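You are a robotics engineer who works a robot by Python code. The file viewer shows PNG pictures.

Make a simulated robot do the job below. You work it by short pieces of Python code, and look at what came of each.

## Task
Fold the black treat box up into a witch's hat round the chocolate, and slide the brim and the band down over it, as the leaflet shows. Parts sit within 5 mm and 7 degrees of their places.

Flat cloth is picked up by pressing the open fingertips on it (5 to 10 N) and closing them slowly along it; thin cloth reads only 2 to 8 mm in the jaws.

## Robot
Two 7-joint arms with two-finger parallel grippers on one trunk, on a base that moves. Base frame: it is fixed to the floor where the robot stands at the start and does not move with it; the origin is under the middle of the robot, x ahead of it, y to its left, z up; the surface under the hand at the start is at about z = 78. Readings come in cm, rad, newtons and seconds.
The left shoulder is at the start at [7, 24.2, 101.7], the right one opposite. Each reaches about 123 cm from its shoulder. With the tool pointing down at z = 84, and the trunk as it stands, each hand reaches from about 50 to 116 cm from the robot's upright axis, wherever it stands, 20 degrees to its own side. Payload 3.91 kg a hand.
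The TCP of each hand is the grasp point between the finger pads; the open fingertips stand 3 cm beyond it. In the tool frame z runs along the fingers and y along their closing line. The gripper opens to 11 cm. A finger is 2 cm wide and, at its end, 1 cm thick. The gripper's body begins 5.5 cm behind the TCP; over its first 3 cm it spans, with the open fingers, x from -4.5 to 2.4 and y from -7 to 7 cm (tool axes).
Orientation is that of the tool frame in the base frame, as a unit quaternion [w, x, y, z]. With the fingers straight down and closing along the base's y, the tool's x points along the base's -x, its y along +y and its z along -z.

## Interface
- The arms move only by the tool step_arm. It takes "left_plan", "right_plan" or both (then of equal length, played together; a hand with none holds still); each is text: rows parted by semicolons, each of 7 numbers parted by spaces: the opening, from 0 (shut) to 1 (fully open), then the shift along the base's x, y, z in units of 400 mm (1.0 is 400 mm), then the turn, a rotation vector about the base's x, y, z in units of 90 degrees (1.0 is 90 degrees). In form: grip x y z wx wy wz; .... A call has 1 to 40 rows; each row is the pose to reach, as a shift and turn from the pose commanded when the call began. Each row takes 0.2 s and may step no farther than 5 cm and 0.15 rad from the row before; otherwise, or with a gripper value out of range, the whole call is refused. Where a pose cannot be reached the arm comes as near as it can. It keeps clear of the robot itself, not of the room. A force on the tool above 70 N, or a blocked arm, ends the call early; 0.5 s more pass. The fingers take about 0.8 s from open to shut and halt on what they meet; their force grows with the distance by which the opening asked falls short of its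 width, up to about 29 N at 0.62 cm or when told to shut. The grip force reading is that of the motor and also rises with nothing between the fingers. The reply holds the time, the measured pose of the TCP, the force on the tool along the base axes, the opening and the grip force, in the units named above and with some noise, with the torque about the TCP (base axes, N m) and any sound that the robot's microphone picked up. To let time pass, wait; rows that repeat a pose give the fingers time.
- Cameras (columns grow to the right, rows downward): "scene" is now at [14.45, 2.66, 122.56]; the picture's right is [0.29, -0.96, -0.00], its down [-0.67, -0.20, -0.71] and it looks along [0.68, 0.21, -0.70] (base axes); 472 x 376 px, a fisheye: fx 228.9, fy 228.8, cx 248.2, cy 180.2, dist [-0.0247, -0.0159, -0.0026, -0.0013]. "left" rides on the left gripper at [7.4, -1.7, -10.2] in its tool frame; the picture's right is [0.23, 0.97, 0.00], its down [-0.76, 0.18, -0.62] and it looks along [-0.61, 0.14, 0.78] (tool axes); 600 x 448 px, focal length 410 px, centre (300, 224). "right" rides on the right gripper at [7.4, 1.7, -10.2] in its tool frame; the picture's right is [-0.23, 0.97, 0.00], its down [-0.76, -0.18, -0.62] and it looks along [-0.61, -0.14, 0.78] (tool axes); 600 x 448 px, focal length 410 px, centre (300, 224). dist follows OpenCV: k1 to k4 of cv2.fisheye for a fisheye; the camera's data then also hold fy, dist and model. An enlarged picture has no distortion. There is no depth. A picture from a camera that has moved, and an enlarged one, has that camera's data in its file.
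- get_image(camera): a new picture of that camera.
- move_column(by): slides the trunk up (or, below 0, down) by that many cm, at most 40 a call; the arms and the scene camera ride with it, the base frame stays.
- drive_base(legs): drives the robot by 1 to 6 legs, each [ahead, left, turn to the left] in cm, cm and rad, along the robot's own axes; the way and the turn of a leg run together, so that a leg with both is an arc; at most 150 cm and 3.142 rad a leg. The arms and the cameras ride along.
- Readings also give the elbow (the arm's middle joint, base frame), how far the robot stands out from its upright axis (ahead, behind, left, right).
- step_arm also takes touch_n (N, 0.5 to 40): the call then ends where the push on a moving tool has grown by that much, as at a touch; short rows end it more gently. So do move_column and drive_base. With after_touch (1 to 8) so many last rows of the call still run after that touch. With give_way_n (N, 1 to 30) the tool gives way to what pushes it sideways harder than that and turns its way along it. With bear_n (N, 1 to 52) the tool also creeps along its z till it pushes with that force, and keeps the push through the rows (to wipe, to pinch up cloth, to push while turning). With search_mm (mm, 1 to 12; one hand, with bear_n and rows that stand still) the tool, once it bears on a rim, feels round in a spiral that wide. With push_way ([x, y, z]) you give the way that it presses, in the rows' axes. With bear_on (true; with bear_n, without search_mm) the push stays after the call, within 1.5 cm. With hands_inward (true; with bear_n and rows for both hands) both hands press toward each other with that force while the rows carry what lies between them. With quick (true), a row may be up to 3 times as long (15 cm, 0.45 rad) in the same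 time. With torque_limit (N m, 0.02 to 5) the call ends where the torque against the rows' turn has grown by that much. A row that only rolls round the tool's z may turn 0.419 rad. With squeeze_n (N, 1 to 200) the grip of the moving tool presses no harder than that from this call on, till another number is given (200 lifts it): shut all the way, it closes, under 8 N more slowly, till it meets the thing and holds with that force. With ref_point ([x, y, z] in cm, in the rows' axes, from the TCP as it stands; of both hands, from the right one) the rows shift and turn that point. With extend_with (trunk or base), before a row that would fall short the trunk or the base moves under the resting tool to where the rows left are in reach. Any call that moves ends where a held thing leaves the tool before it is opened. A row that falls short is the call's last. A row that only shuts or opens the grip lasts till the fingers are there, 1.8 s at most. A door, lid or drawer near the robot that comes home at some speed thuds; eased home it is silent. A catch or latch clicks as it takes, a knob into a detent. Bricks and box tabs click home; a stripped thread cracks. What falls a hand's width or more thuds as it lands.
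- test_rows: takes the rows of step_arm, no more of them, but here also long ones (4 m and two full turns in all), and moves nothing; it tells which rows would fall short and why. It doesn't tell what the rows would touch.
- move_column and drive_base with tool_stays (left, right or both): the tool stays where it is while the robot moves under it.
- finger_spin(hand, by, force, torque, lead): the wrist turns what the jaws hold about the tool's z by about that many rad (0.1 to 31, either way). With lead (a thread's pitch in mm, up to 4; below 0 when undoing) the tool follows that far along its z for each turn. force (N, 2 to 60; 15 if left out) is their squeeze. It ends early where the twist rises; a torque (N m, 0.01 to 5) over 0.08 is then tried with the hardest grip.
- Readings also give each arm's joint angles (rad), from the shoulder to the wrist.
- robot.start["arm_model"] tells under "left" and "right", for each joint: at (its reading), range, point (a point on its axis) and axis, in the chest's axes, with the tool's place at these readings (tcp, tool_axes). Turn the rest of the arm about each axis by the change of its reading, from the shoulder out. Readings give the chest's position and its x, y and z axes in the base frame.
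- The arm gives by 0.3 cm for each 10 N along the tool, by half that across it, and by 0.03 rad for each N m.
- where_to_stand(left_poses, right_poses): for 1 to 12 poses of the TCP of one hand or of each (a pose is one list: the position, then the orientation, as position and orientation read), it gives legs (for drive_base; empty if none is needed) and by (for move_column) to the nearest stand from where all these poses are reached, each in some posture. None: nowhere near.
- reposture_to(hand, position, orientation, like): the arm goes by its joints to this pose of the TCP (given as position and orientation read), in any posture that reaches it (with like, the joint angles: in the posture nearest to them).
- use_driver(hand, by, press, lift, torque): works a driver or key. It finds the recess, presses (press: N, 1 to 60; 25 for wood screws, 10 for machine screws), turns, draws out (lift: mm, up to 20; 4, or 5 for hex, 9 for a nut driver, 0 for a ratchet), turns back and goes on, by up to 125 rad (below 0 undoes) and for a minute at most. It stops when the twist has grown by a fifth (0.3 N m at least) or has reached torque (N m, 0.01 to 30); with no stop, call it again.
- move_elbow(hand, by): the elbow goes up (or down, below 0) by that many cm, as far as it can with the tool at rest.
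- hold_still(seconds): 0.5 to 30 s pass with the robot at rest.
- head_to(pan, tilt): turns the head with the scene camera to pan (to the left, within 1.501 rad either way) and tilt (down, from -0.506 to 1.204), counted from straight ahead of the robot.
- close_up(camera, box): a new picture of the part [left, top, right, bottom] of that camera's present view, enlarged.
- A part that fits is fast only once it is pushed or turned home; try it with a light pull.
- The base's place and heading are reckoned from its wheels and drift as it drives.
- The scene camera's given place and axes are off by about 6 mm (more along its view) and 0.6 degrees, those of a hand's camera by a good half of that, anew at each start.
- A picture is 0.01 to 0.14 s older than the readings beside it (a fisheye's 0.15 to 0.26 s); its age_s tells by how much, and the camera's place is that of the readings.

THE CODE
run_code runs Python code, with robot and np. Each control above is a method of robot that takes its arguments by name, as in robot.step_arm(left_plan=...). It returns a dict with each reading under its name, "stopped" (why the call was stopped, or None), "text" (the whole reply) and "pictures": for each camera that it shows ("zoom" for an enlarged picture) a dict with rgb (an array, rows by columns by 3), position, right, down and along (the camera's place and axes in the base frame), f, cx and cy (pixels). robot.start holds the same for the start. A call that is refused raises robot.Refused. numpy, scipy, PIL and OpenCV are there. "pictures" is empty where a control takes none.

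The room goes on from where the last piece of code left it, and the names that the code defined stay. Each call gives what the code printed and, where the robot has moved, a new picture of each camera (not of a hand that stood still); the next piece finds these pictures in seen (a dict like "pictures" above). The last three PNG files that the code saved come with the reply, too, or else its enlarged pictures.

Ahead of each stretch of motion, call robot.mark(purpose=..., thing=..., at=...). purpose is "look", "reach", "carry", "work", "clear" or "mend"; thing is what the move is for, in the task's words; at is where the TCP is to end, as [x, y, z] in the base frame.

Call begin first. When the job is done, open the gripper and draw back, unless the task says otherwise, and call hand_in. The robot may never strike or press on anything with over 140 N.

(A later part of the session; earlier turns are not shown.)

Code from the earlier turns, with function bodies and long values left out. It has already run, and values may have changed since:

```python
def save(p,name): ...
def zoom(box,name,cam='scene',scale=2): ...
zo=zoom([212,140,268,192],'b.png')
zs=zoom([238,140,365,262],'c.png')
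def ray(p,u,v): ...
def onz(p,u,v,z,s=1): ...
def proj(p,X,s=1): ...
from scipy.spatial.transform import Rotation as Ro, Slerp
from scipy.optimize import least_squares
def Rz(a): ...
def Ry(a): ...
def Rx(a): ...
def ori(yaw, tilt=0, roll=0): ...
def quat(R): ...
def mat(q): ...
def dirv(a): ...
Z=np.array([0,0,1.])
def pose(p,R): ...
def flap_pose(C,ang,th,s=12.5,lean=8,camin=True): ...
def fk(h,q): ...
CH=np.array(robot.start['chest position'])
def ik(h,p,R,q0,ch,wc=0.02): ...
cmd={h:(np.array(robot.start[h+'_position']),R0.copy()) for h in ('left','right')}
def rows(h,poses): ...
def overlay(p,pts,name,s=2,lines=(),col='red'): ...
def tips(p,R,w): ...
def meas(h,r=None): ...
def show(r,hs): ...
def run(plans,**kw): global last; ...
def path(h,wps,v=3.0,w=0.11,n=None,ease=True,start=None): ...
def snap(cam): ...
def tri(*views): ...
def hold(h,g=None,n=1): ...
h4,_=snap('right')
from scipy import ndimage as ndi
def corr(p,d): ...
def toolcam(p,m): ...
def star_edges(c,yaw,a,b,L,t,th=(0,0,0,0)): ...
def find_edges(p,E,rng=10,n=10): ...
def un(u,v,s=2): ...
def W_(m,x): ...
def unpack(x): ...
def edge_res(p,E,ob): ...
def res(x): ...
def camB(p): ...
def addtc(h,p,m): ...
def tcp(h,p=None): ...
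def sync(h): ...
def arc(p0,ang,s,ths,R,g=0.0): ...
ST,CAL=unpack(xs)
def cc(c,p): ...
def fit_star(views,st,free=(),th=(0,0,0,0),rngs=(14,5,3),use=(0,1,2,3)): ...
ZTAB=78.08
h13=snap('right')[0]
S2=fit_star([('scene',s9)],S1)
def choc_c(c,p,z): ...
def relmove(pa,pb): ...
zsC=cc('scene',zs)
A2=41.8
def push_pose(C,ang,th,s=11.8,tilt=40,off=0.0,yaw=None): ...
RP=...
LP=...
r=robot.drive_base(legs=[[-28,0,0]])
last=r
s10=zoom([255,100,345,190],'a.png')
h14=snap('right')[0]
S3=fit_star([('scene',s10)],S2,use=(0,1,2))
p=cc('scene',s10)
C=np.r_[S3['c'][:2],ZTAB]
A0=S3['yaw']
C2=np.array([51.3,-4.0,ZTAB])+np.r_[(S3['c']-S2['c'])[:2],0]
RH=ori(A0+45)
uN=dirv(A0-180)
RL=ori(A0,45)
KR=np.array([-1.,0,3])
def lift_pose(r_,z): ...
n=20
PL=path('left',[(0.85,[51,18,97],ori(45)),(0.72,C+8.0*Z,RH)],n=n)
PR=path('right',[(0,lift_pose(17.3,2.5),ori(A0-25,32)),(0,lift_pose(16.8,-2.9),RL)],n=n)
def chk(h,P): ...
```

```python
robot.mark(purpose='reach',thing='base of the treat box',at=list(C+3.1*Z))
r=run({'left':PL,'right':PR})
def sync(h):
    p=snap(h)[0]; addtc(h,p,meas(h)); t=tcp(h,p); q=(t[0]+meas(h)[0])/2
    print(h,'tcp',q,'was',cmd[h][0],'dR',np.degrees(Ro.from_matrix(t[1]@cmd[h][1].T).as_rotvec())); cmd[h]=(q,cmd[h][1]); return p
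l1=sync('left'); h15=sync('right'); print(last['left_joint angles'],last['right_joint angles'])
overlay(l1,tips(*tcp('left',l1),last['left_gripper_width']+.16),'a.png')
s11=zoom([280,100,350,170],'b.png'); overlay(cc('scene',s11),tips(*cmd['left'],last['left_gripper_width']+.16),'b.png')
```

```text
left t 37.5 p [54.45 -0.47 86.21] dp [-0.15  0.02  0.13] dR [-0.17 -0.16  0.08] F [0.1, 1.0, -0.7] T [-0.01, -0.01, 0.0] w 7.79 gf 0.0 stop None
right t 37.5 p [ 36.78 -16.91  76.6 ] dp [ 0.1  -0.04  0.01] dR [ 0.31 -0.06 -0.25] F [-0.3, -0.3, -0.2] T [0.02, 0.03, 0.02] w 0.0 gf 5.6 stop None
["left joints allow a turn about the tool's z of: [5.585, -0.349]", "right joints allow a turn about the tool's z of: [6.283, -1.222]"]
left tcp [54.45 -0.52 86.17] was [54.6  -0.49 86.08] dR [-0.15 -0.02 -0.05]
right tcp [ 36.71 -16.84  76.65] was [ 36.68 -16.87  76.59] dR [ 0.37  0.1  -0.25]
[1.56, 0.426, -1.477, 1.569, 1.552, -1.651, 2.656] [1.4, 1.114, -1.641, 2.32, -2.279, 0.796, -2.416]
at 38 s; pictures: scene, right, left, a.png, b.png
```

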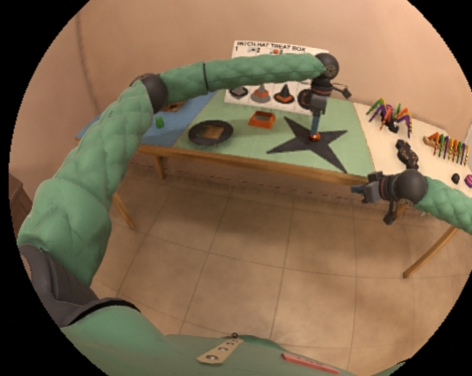

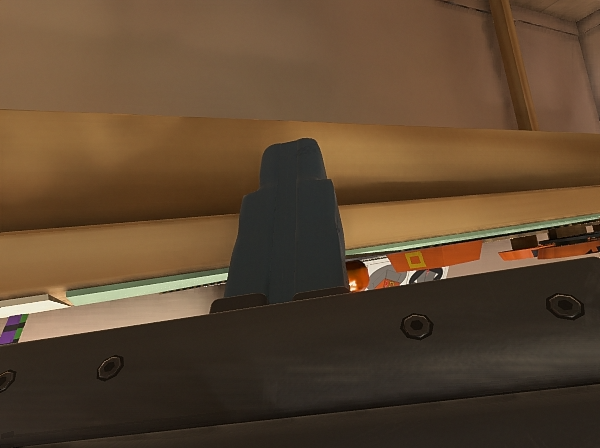

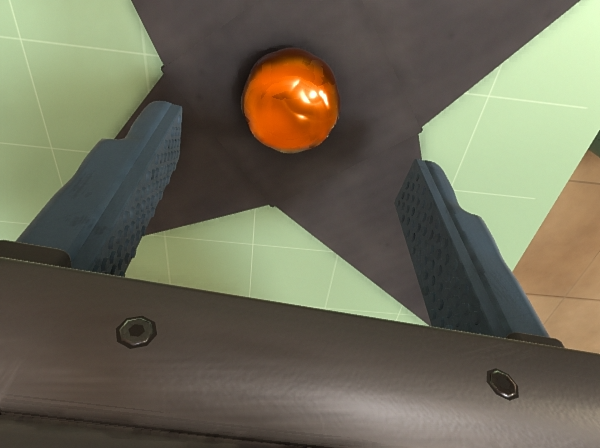

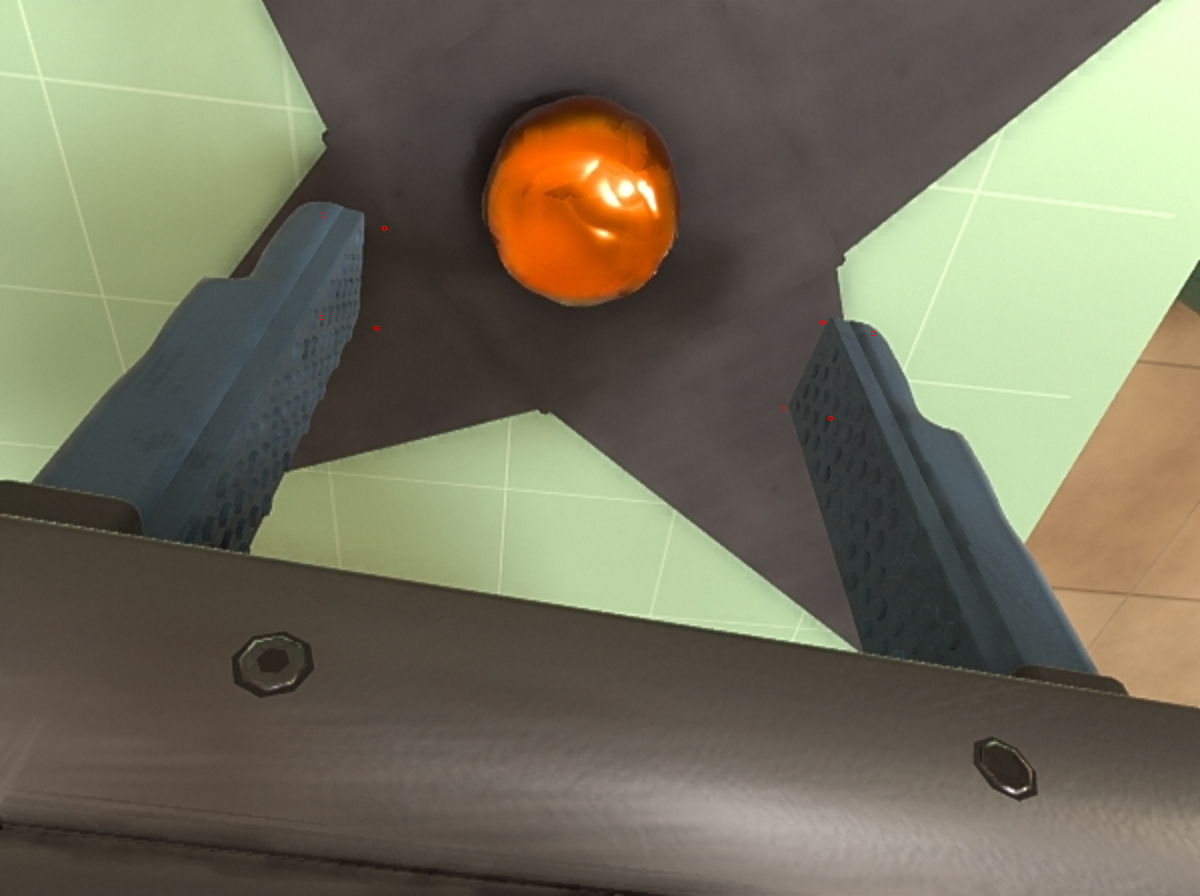

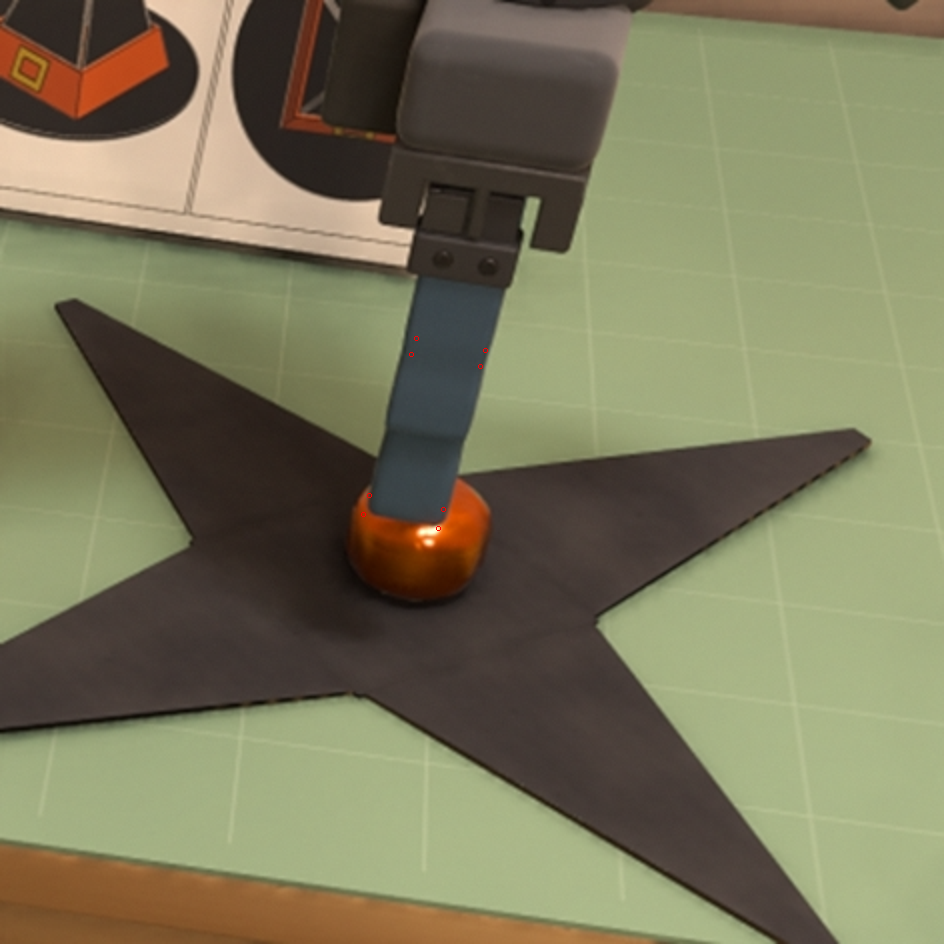

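```python
def find_edges(p,E,rng=10,n=10):
    im=np.asarray(p['rgb']).astype(float); g=im[...,1]; H,W=g.shape; out=[]
    for i,(A,B) in enumerate(E):
        for s in (np.linspace(.06,.94,n) if np.linalg.norm(A-B)>2 else (0.35,0.5,0.65)):
            X=A+(B-A)*s
            if (X-p['position'])@p['along']<3: continue
            u=proj(p,X); tt=proj(p,X+(B-A)*0.01)-u; tt/=np.linalg.norm(tt); nn=np.array([-tt[1],tt[0]])
            if not(rng+4<u[0]<W-rng-4 and rng+4<u[1]<H-rng-4): continue
            k=np.arange(-rng-3,rng+3.01,.25); q=u[None]+k[:,None]*nn
            pr=np.stack([ndi.map_coordinates(im[...,c],[q[:,1],q[:,0]],order=1) for c in range(3)],1)
            gr=np.gradient(ndi.gaussian_filter1d(pr[:,1],2)); j=12+np.argmax(gr[12:-12])
            a_,b_=pr[j-11],pr[j+11]
            if b_[1]-a_[1]>35 and b_[1]>b_[0] and a_[0]>=a_[1]-1 and a_[0]<140 and a_[0]-a_[2]<30: out.append((i,q[j]))
    return out
tl=toolcam(l1,tcp('left',l1))
PTL=[([1,-5.57,3],un(130,95,1)),([-1,-5.57,3],un(131,148,1)),([1,5.57,3],un(457,169,1)),([-1,5.57,3],un(434,209,1)),([1,-3.98,3],un(365,212)),([1,3.98,3],un(832,317)),([-1,3.98,3],un(789,403))]
cal=np.array([0.1,0,1.0,0,0,0]); st=dict(S3)
for rg in (20,6,3):
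    ob=find_edges(corr(l1,cal),star_edges(**st),rg,30)
    def f(x):
        st=dict(S3,c=np.r_[x[6:8],x[9]],yaw=x[8])
        return np.r_[np.concatenate([(proj(corr(tl,x[:6]),X)-uv)/1.0 for X,uv in PTL]),np.array(edge_res(corr(l1,x[:6]),star_edges(**st),ob))/0.05,x[:6]/[.3,.3,.8,.4,.4,.4],(x[6:8]-S3['c'][:2])/0.2,(x[9]-78.15)/0.15]
    s=least_squares(f,np.r_[cal,st['c'][:2],st['yaw'],78.1],loss='soft_l1'); cal=s.x[:6]; st=dict(S3,c=np.r_[s.x[6:8],s.x[9]],yaw=s.x[8])
print(s.x,len(ob),s.fun[:14],np.std(s.fun[14:-9])); CAL['left']=cal
print('choc',tri((cc('left',l1),290.5,100.5),(cc('scene',s11),209.5,268.5)),onz(cc('left',l1),290.5,100.5,79.7))
```

```text
[ 0.11  0.08  0.86  0.26 -0.04 -0.15 54.47 -0.48 41.25 77.77] 74 [ 0.54 -0.77  0.64  1.94  0.58 -2.69 -0.71  1.88 -0.25 -0.18 -0.44 -1.25 -0.27  1.69] 0.22919834554081905
choc (array([54.85, -1.09, 79.39]), [0.02, 0.02]) [54.86 -1.23 79.7 ]
at 38 s; pictures: none, as the robot has not moved
```

```python
C=np.array([54.5,-0.48,ZTAB]); A0=41.6
P=path('left',[(0.72,C+3.7*Z,RH)],v=0.5,ease=False)+[(0.72,C+z*Z,RH) for z in (3.45,3.25,3.1,2.95,2.8,2.65)]
r=run({'left':P},touch_n=3)
l2=sync('left'); fit_star([('left',l2)],dict(S3,c=np.r_[C[:2],77.8]))
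p=cmd['left'][0]; tgt=np.r_[C2[:2],p[2]]
robot.mark(purpose='work',thing='treat box',at=list(tgt))
r=run({'left':hold('left',n=2)+path('left',[(0.72,tgt,RH)],v=0.9)},bear_n=8,bear_on=True)
l3=sync('left'); s12=zoom([265,100,385,200],'a.png')
S4=fit_star([('scene',s12)],dict(S3,c=np.r_[C2[:2],78.03])); fit_star([('left',l3)],dict(S3,c=np.r_[C2[:2],77.8]))
```

```text
left t 41.0 p [54.7  -0.62 81.19] dp [0. 0. 0.] dR [0.08 0.08 0.08] F [-0.5, -0.6, 1.0] T [-0.01, 0.12, 0.04] w 7.8 gf 0.6 stop stopped in row 15 (left hand): the force on the tool changed by as much as was asked; the commanded pose now lies on the row's line, as far along as the tool got
["left joints allow a turn about the tool's z of: [5.585, -0.349]", "stopped in row 15 (left hand): the force on the tool changed by as much as was asked; the commanded pose now lies on the row's line, as far along as the tool got"]
left tcp [54.7  -0.57 81.21] was [54.7  -0.62 81.19] dR [-0.02  0.1  -0.01]
fit [54.54 -0.19 41.28] [20] rms 0.024
left t 43.4 p [51.24 -3.64 81.21] dp [-0.07  0.14  0.  ] dR [0.08 0.08 0.08] F [2.9, 1.4, 8.1] T [0.06, 0.04, -0.04] w 7.77 gf 0.0 stop None
["left joints allow a turn about the tool's z of: [5.585, -0.175]"]
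left tcp [51.29 -3.74 81.15] was [51.31 -3.78 81.21] dR [ 0.05  0.01 -0.04]
fit [52.43 -2.83 41.98] [154] rms 0.012
fit [52.46 -2.88 41.31] [18] rms 0.013
at 43 s; pictures: scene, left, a.png
```

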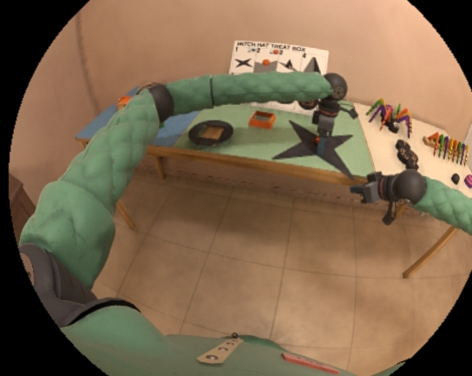

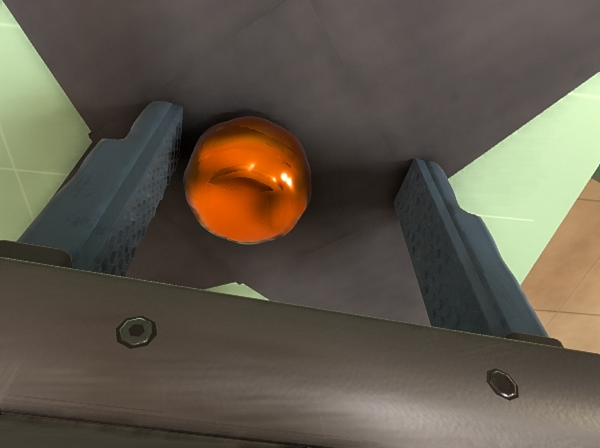

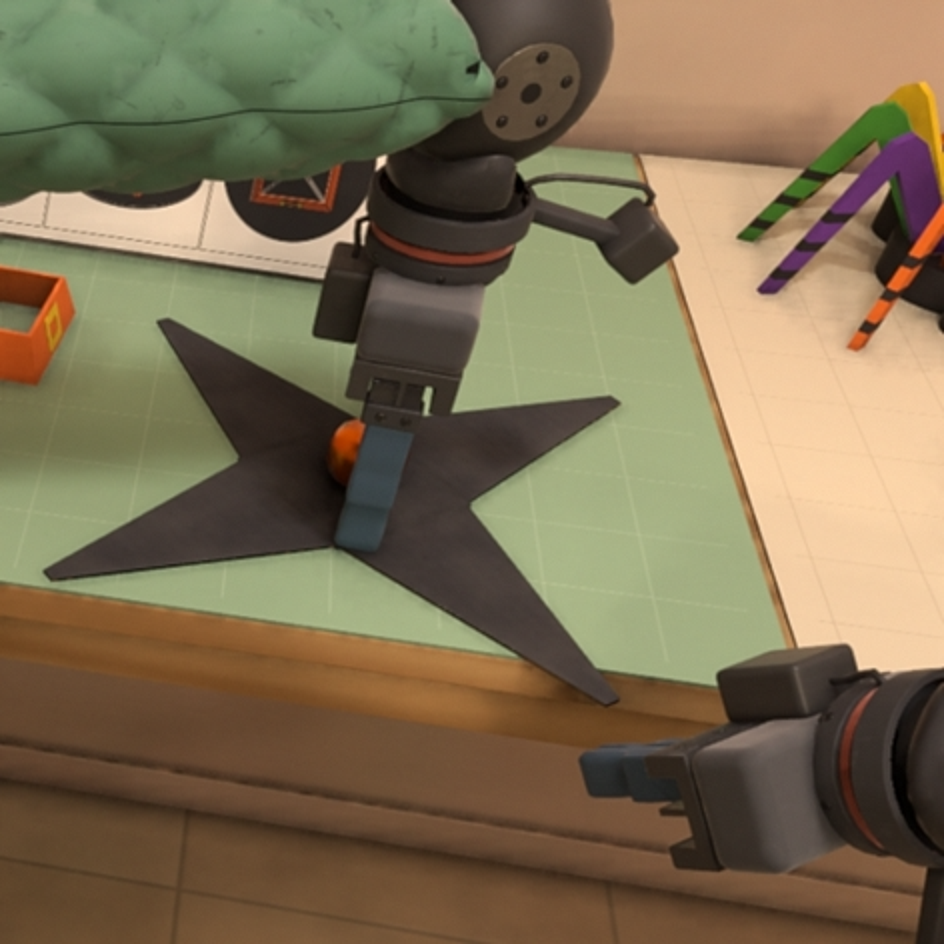

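```python
ch=onz(cc('left',l3),248,180,79.35); print('choc',ch)
C=np.array([52.44,-2.85,ZTAB]); A0=41.8
robot.mark(purpose='mend',thing='chocolate',at=list(C+3.4*Z))
p=cmd['left'][0]
r=run({'left':path('left',[(0.70,p+[0.1,0,0.45],RH),(0.45,np.r_[ch[:2],81.6],RH)],v=0.6,ease=False)})
l4=sync('left')
```

```text
choc [52.87 -3.48 79.35]
left t 44.6 p [52.81 -3.47 81.3 ] dp [-0.06  0.01 -0.3 ] dR [ 0.25  0.24 -0.08] F [-1.0, 0.2, 0.3] T [-0.02, 0.0, -0.02] w 5.0 gf 0.0 stop None
["left joints allow a turn about the tool's z of: [5.585, -0.349]"]
left tcp [52.83 -3.43 81.29] was [52.87 -3.48 81.6 ] dR [ 0.26  0.31 -0.01]
at 45 s; pictures: scene, left
```

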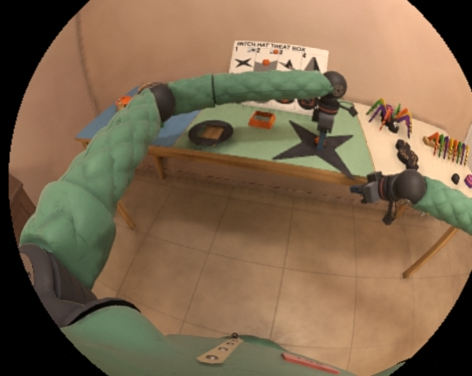

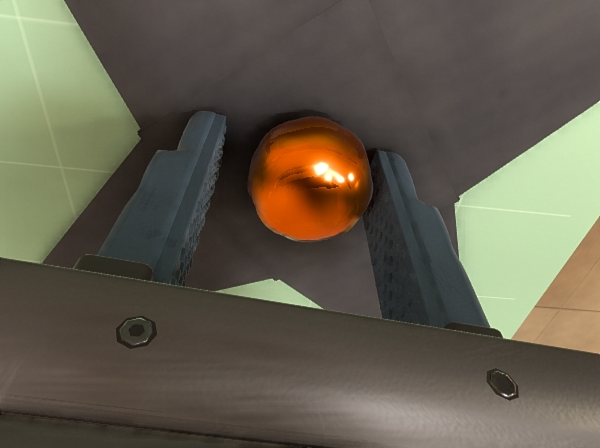

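```python
r=run({'left':hold('left',0.0)},squeeze_n=4)
l5=snap('left')[0]; p=cc('left',l5)
S5=fit_star([('left',l5)],dict(S3,c=np.r_[C[:2],77.8])); ch=choc_c('left',l5,79.35); print('choc',ch,'offset',ch-S5['c'])
s13=zoom([265,100,385,200],'a.png'); S4=fit_star([('scene',s13)],S4)
overlay(p,[S5['c']+1.55*Z,ch],'a.png')
```

```text
left t 46.0 p [52.9  -3.5  81.38] dp [ 0.07 -0.07  0.09] dR [ 0.08 -0.08 -0.08] F [0.1, -0.4, 1.4] T [0.03, 0.02, 0.04] w 3.7 gf 5.9 stop None
["left joints allow a turn about the tool's z of: [5.585, -0.349]"]
fit [52.26 -2.88 41.23] [43] rms 0.029
choc [52.79 -3.45 79.35] offset [ 0.53 -0.57  1.55]
fit [52.31 -2.92 41.95] [153] rms 0.013
at 46 s; pictures: scene, left, a.png
```

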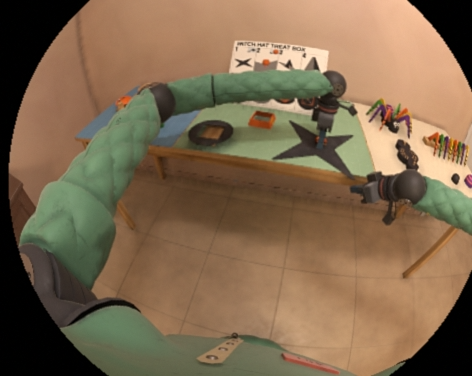

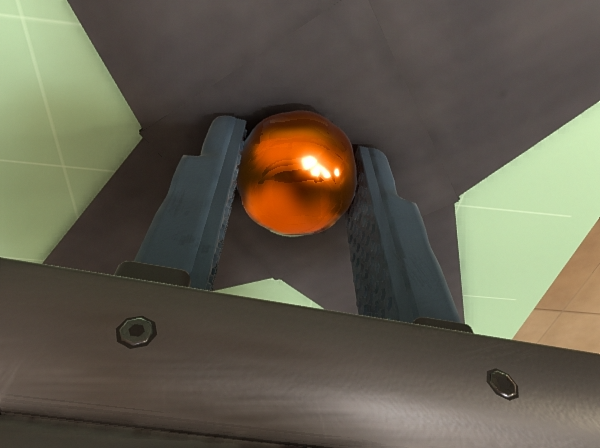

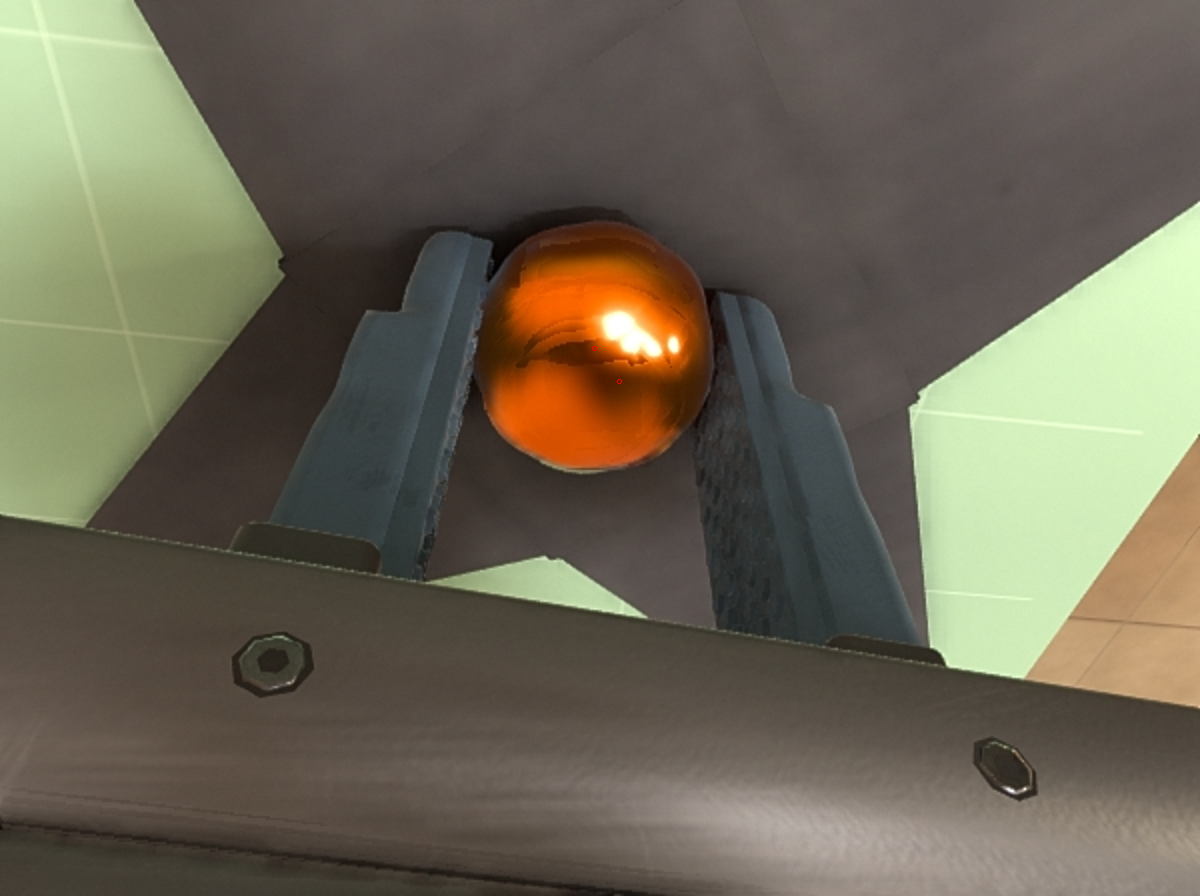

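```python
p=cmd['left'][0].copy(); d=np.array([-0.5,0.57,0])
r=run({'left':[(0,p+0.3*Z,RH),(0,p+0.5*d+0.4*Z,RH),(0,p+d+0.3*Z,RH),(0,p+d+0.1*Z,RH),(0,p+d,RH)]})
l6=snap('left')[0]; S5=fit_star([('left',l6)],S5); ch=choc_c('left',l6,79.35); print('offset',ch-S5['c'])
robot.mark(purpose='work',thing='base of the treat box',at=list(p+d-0.15*Z))
r=run({'left':hold('left',0.6,1)})
r=run({'left':hold('left',0.6,3)},bear_n=4,bear_on=True)
l6=sync('left'); S5=fit_star([('left',l6)],S5); ch=choc_c('left',l6,79.35); print('offset',ch-S5['c'])
```

```text
left t 47.2 p [52.32 -2.92 81.45] dp [-0.01 -0.06  0.16] dR [ 0.08 -0.08 -0.08] F [0.0, -0.5, 1.2] T [-0.02, -0.03, -0.01] w 3.69 gf 5.3 stop None
["left joints allow a turn about the tool's z of: [5.585, -0.349]"]
fit [52.24 -2.76 41.26] [44] rms 0.023
offset [-0.01  0.05  1.55]
left t 47.8 p [52.29 -2.97 81.39] dp [-0.04 -0.11  0.1 ] dR [ 0.16 -0.   -0.08] F [-0.3, 0.0, -0.9] T [-0.02, 0.01, -0.01] w 6.56 gf 0.0 stop None
["left joints allow a turn about the tool's z of: [5.585, -0.349]"]
left t 48.7 p [52.31 -2.88 81.2 ] dp [-0.02 -0.02 -0.09] dR [ 0.16 -0.   -0.08] F [1.7, 1.3, 6.7] T [0.02, 0.04, -0.09] w 6.56 gf 0.1 stop None
["left joints allow a turn about the tool's z of: [5.585, -0.349]"]
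left tcp [52.26 -2.86 81.16] was [52.33 -2.86 81.29] dR [ 0.12 -0.05 -0.11]
fit [52.28 -2.76 41.25] [32] rms 0.014
offset [-0.06 -0.01  1.55]
at 49 s; pictures: scene, left
```

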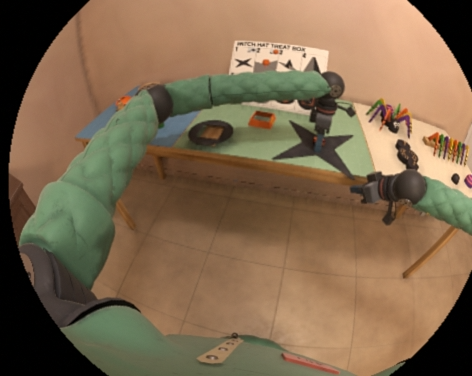

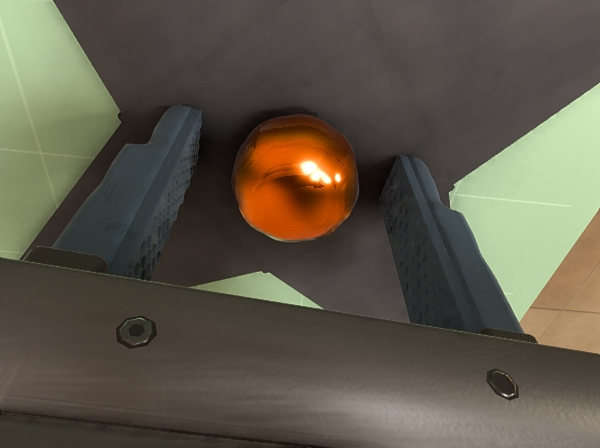

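```python
C=np.array([52.3,-2.85,ZTAB]); A0=41.8; uN=dirv(A0-180)
def lift_rows(C,ang,pre,ths,s=12.0,R=None):
    R=RL if R is None else R; u=dirv(ang)
    q=list(pre)+[(4.2+s*np.cos(np.radians(t)),s*np.sin(np.radians(t))) for t in ths]
    return [(0,C+u*a+Z*b-R@KR,R) for a,b in q]
P=lift_rows(C,A0-180,[(17.8,-2.6),(17.4,-2.0),(17.2,-1.2),(17.15,-0.3),(17.0,0.7),(16.5,1.9)],[16,24,32,40,48,55,60,62])
robot.mark(purpose='work',thing='first flap of the treat box',at=list(P[-1][1]))
r=run({'right':P})
s14=zoom([275,95,385,195],'a.png')
```

```text
right t 51.9 p [ 42.81 -11.59  90.02] dp [-0.05 -0.3  -0.07] dR [ 0.31 -0.06 -0.25] F [-0.1, -0.4, -0.4] T [0.0, 0.02, 0.0] w 0.0 gf 6.0 stop None
["right joints allow a turn about the tool's z of: [6.283, -0.524]"]
at 52 s; pictures: scene, right, a.png
```

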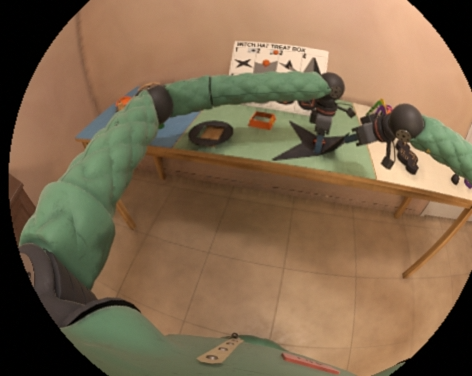

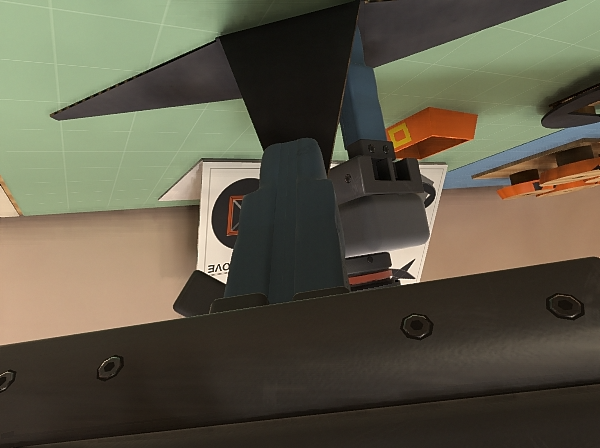

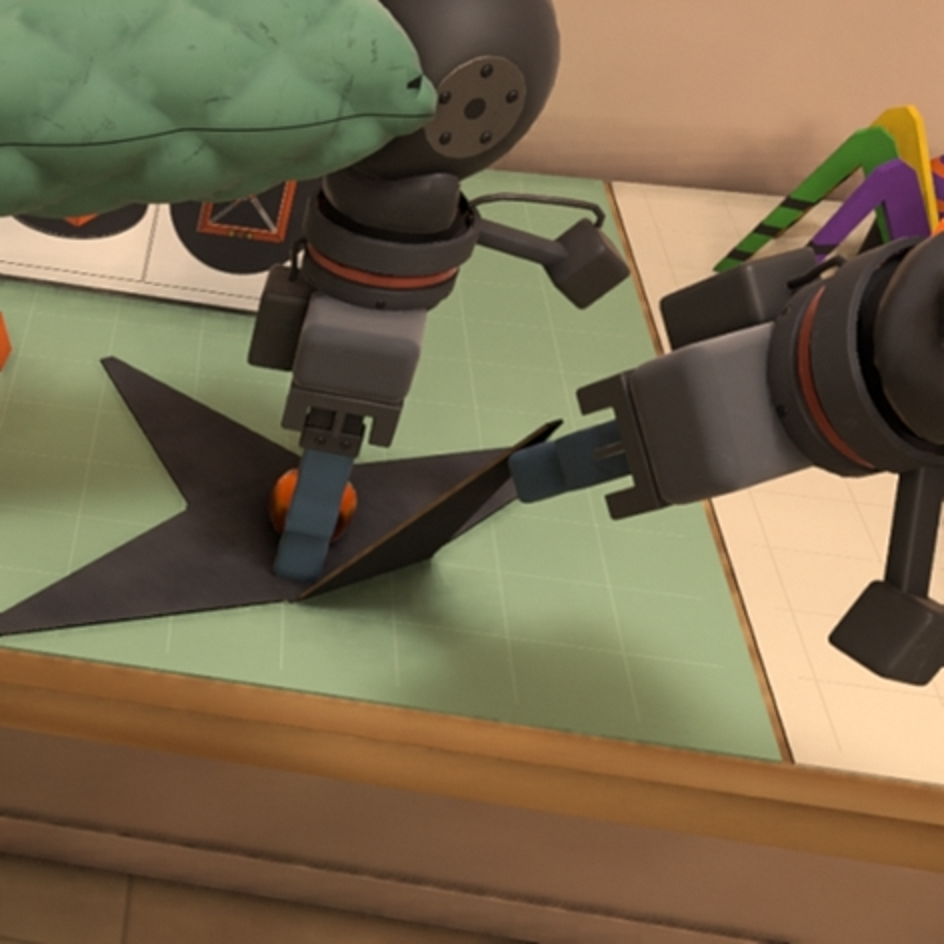

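```python
def overlay_star(c,p,st,name):
    overlay(cc(c,p),[],name,lines=star_edges(**st))
S6=fit_star([('scene',s14),('right',snap('right')[0])],S4,free=(2,),th=(0,0,62,0),rngs=(6,3))
P=lift_rows(C,A0-180,[],[59,53,45,38,35])
robot.mark(purpose='clear',thing='first flap of the treat box',at=list(P[-1][1]))
r=run({'right':P})
s15=zoom([275,95,385,195],'a.png')
```

```text
fit [52.5  -2.91 42.46 63.58] [105, 62] rms 0.115
right t 53.3 p [ 39.72 -14.22  86.43] dp [-0.01 -0.13  0.05] dR [ 0.31 -0.06 -0.25] F [0.4, 0.5, 0.3] T [0.01, 0.0, 0.02] w 0.0 gf 5.6 stop None
["right joints allow a turn about the tool's z of: [6.283, -0.524]"]
at 53 s; pictures: scene, right, a.png
```

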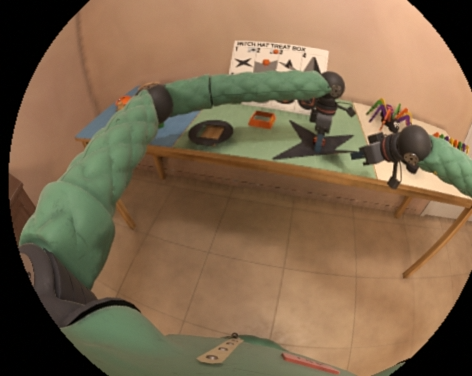

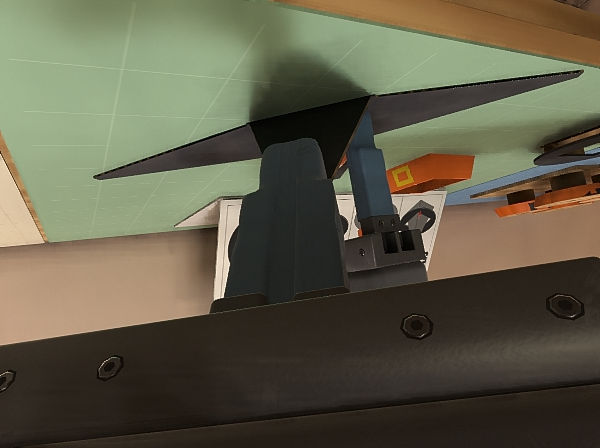

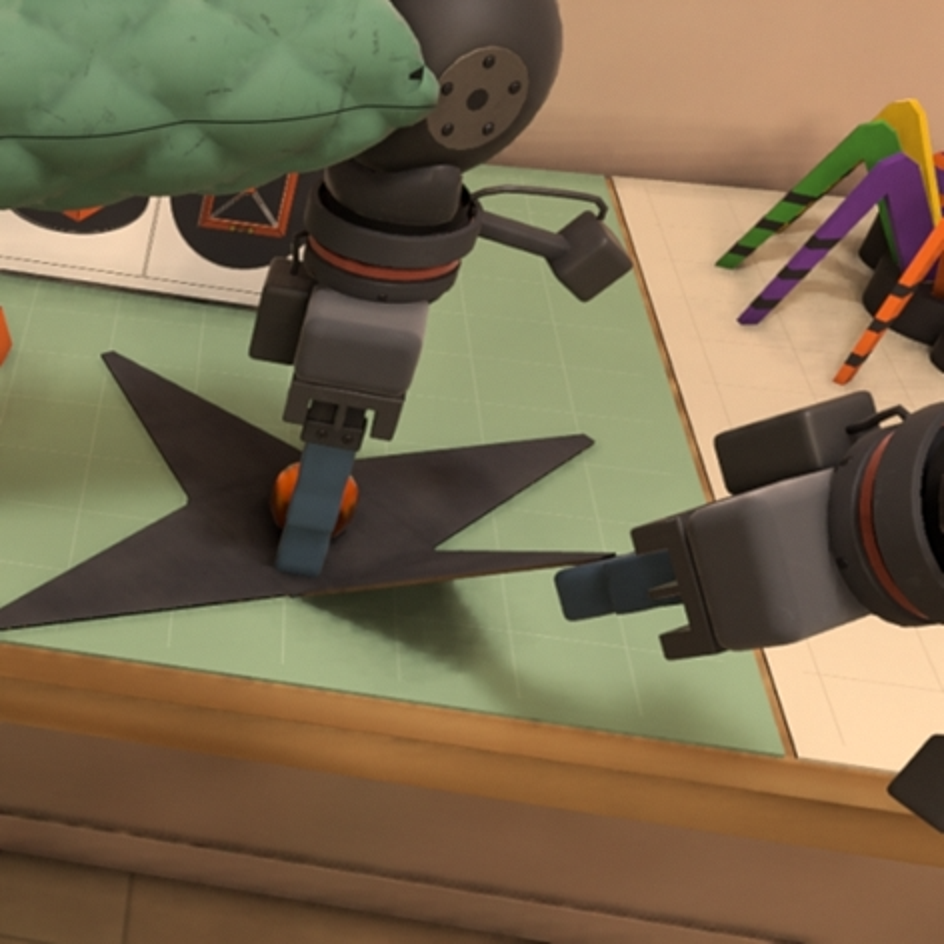

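```python
p=cmd['left'][0].copy(); cmd['left']=(p-0.15*Z,RH); uL=dirv(A0+90); RLL=ori(-42,45)
pw=C+dirv(138)*19+3*Z-RLL@KR
P=path('left',[(0.6,p+4.8*Z,ori(84)),(0.3,p+10*uL+5.5*Z,ori(25,15)),(0.0,pw,RLL)],v=2.0,w=0.13)
print(chk('left',P),len(P),robot.test_rows(left_plan=rows('left',P))['text'])
robot.mark(purpose='clear',thing='base of the treat box',at=list(pw))
r=run({'left':P})
sync('left'); s16=zoom([265,95,385,195],'a.png')
```

```text
(np.float64(1.88), 0.125) 23 every row is in reach
left t 58.4 p [36.06 11.86 82.4 ] dp [-0.02  0.1  -0.09] dR [-0.2  -0.14  0.08] F [-0.6, 0.1, 1.1] T [-0.02, 0.02, 0.03] w 0.0 gf 0.1 stop None
["left joints allow a turn about the tool's z of: [4.538, -3.316]"]
left tcp [36.04 11.76 82.42] was [36.08 11.76 82.49] dR [-0.15 -0.2   0.12]
at 58 s; pictures: scene, left, a.png
```

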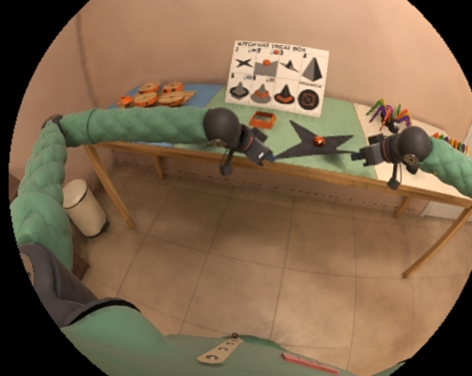

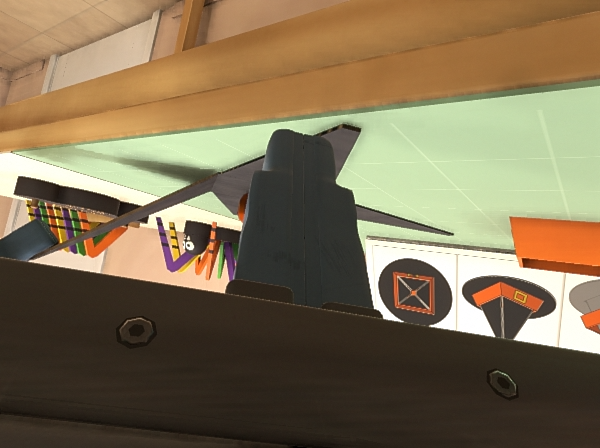

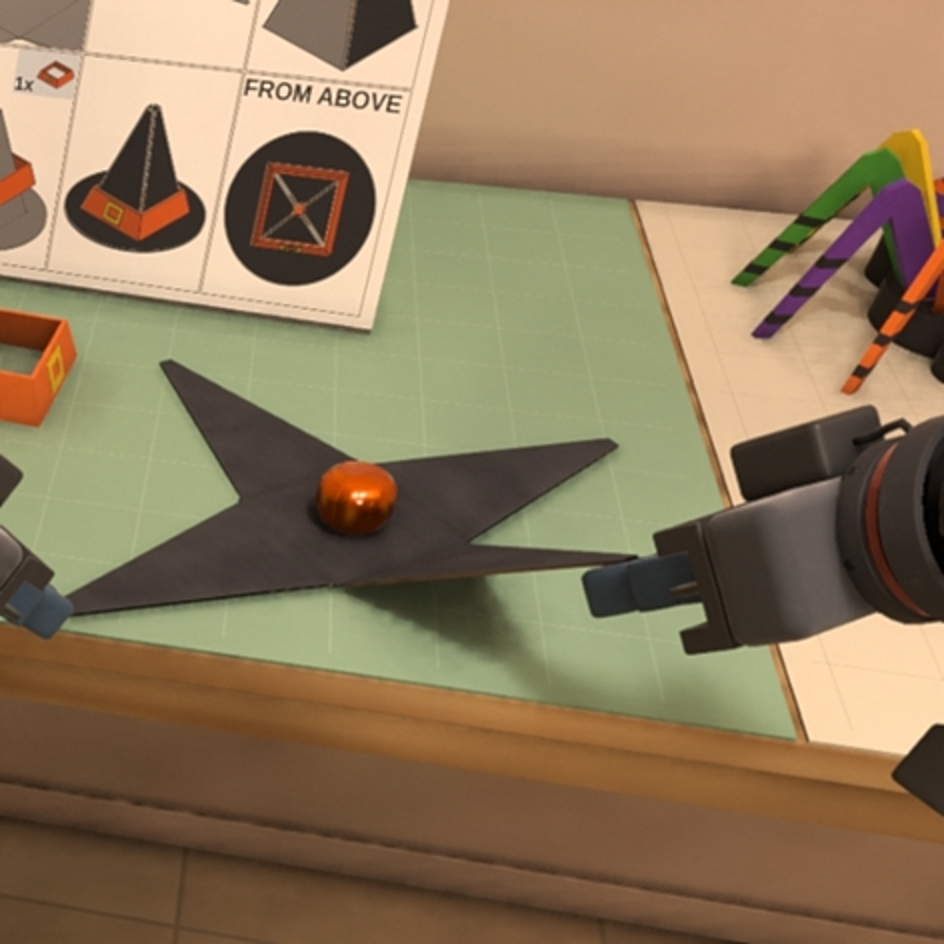

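```python
sync('right')
P=lift_rows(C,A0-180,[],[38,44,52,60,68,75,82,88,93,97,100,102])
robot.mark(purpose='work',thing='first flap of the treat box',at=list(P[-1][1]))
r=run({'right':P})
s17=zoom([275,85,375,185],'a.png'); h17=snap('right')[0]; l17=snap('left')[0]
overlay_star('scene',s17,dict(S4,th=(0,0,102,0)),'a.png'); overlay(l17,[],'b.png')
```

```text
right tcp [ 39.76 -14.1   86.41] was [ 39.73 -14.09  86.38] dR [ 0.29  0.08 -0.19]
right t 61.8 p [48.88 -5.97 91.05] dp [-0.04 -0.1  -0.18] dR [ 0.16  0.05 -0.31] F [-0.4, 0.7, -0.1] T [-0.01, -0.02, -0.01] w 0.0 gf 5.6 stop None
["right joints allow a turn about the tool's z of: [6.283, -0.524]"]
at 62 s; pictures: scene, right, a.png, b.png
```

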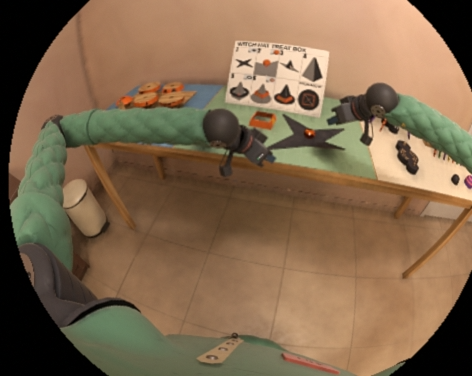

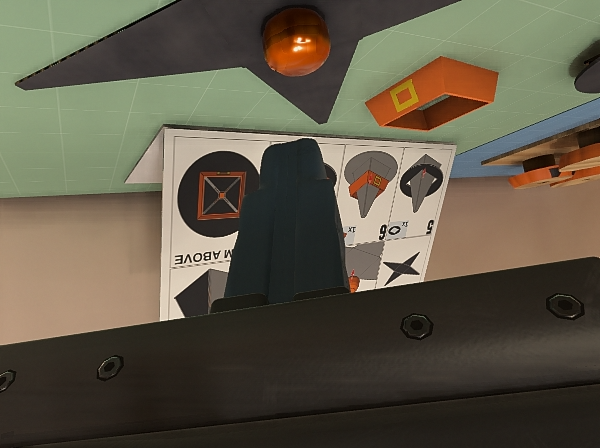

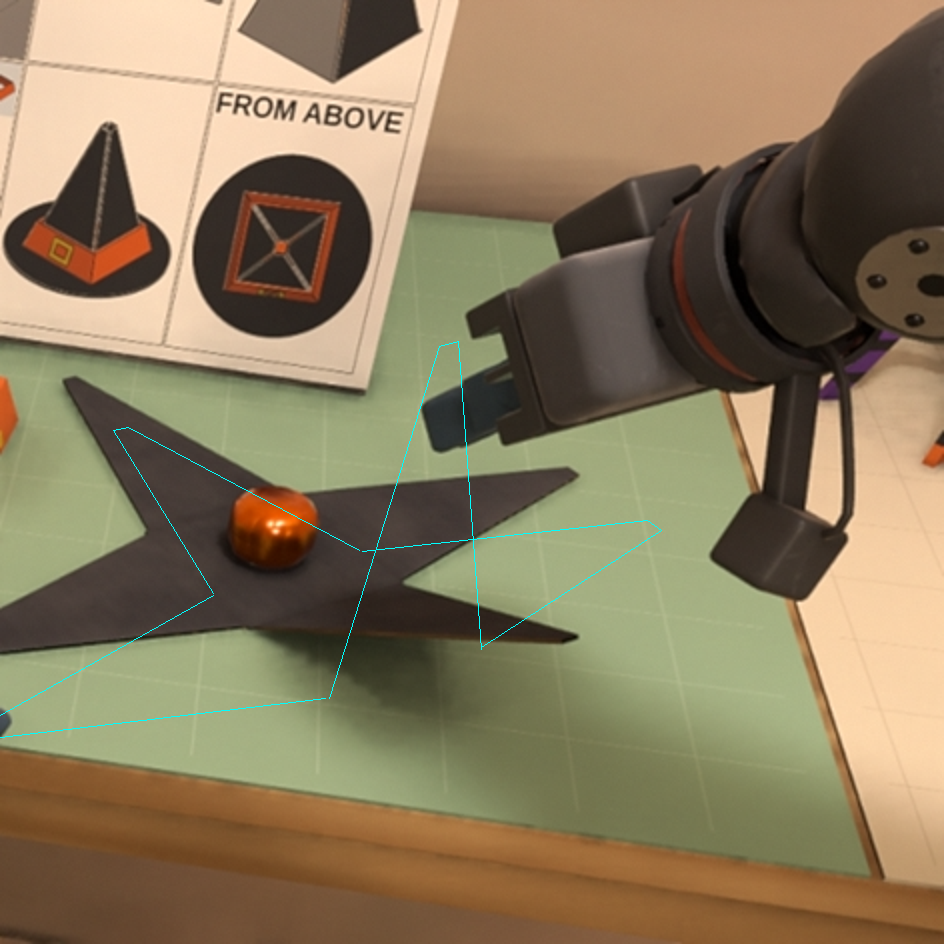

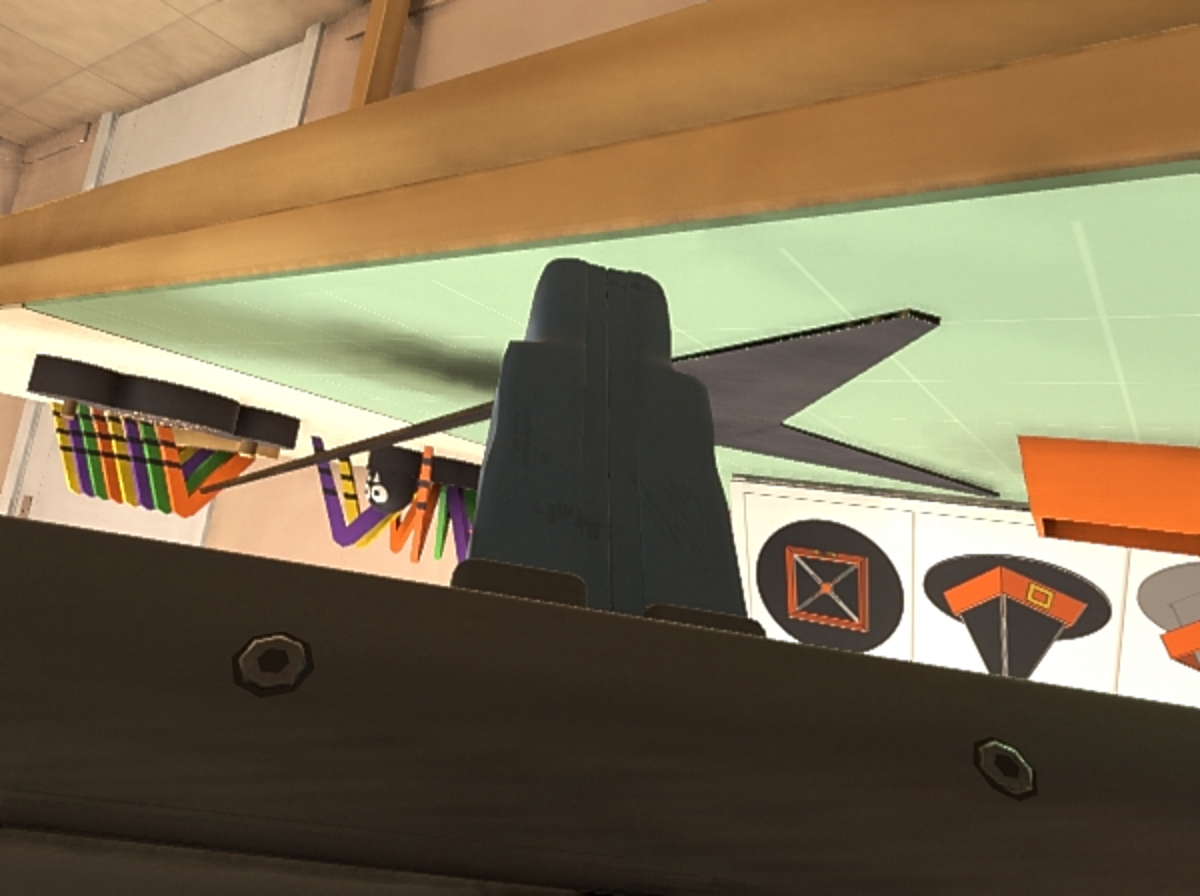

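```python
s18=zoom([255,95,360,180],'a.png'); p=cc('scene',s17)
a,b=onz(p,146,533,78.03,2),onz(p,404,583,78.03,2); print(a,b,(a+b)/2)
S7=fit_star([('scene',s18)],dict(S4,c=(a+b)/2),free=(2,),th=(0,0,27,0),rngs=(12,5,3))
overlay_star('scene',s18,S7,'a.png'); C=np.r_[S7['c'][:2],ZTAB]; A0=S7['yaw']
print('choc',choc_c('scene',s18,79.5),tri((cc('right',h17),296,41),(cc('scene',s17),136,263.5)))
X,e=tri((cc('left',l17),100,245),(cc('scene',s17),286,318.5)); d=X-C; print(X,e,np.degrees(np.arctan2(d[2],d@dirv(A0+180)-4.2)))
zc=zoom([297,121,321,145],'b.png'); p=cc('scene',zc); cx=choc_c('scene',s18,79.5)
overlay(p,[],'b.png',lines=[[np.r_[cx[:2],78.05+z]+r_*dirv(a) for a in range(0,361,15)] for r_,z in ((1.15,0),(1.9,1.5),(1.15,3.0))])
```

```text
[56.71  6.62 78.03] [56.1  -5.31 78.03] [56.4   0.66 78.03]
fit [56.44  0.68 41.53 27.67] [152] rms 0.034
choc [56.78  0.96 79.5 ] (array([56.3 ,  0.98, 79.72]), [0.04, 0.04])
[ 43.92 -10.42  84.52] [0.15, 0.15] 27.218917680565745
at 62 s; pictures: a.png, b.png
```

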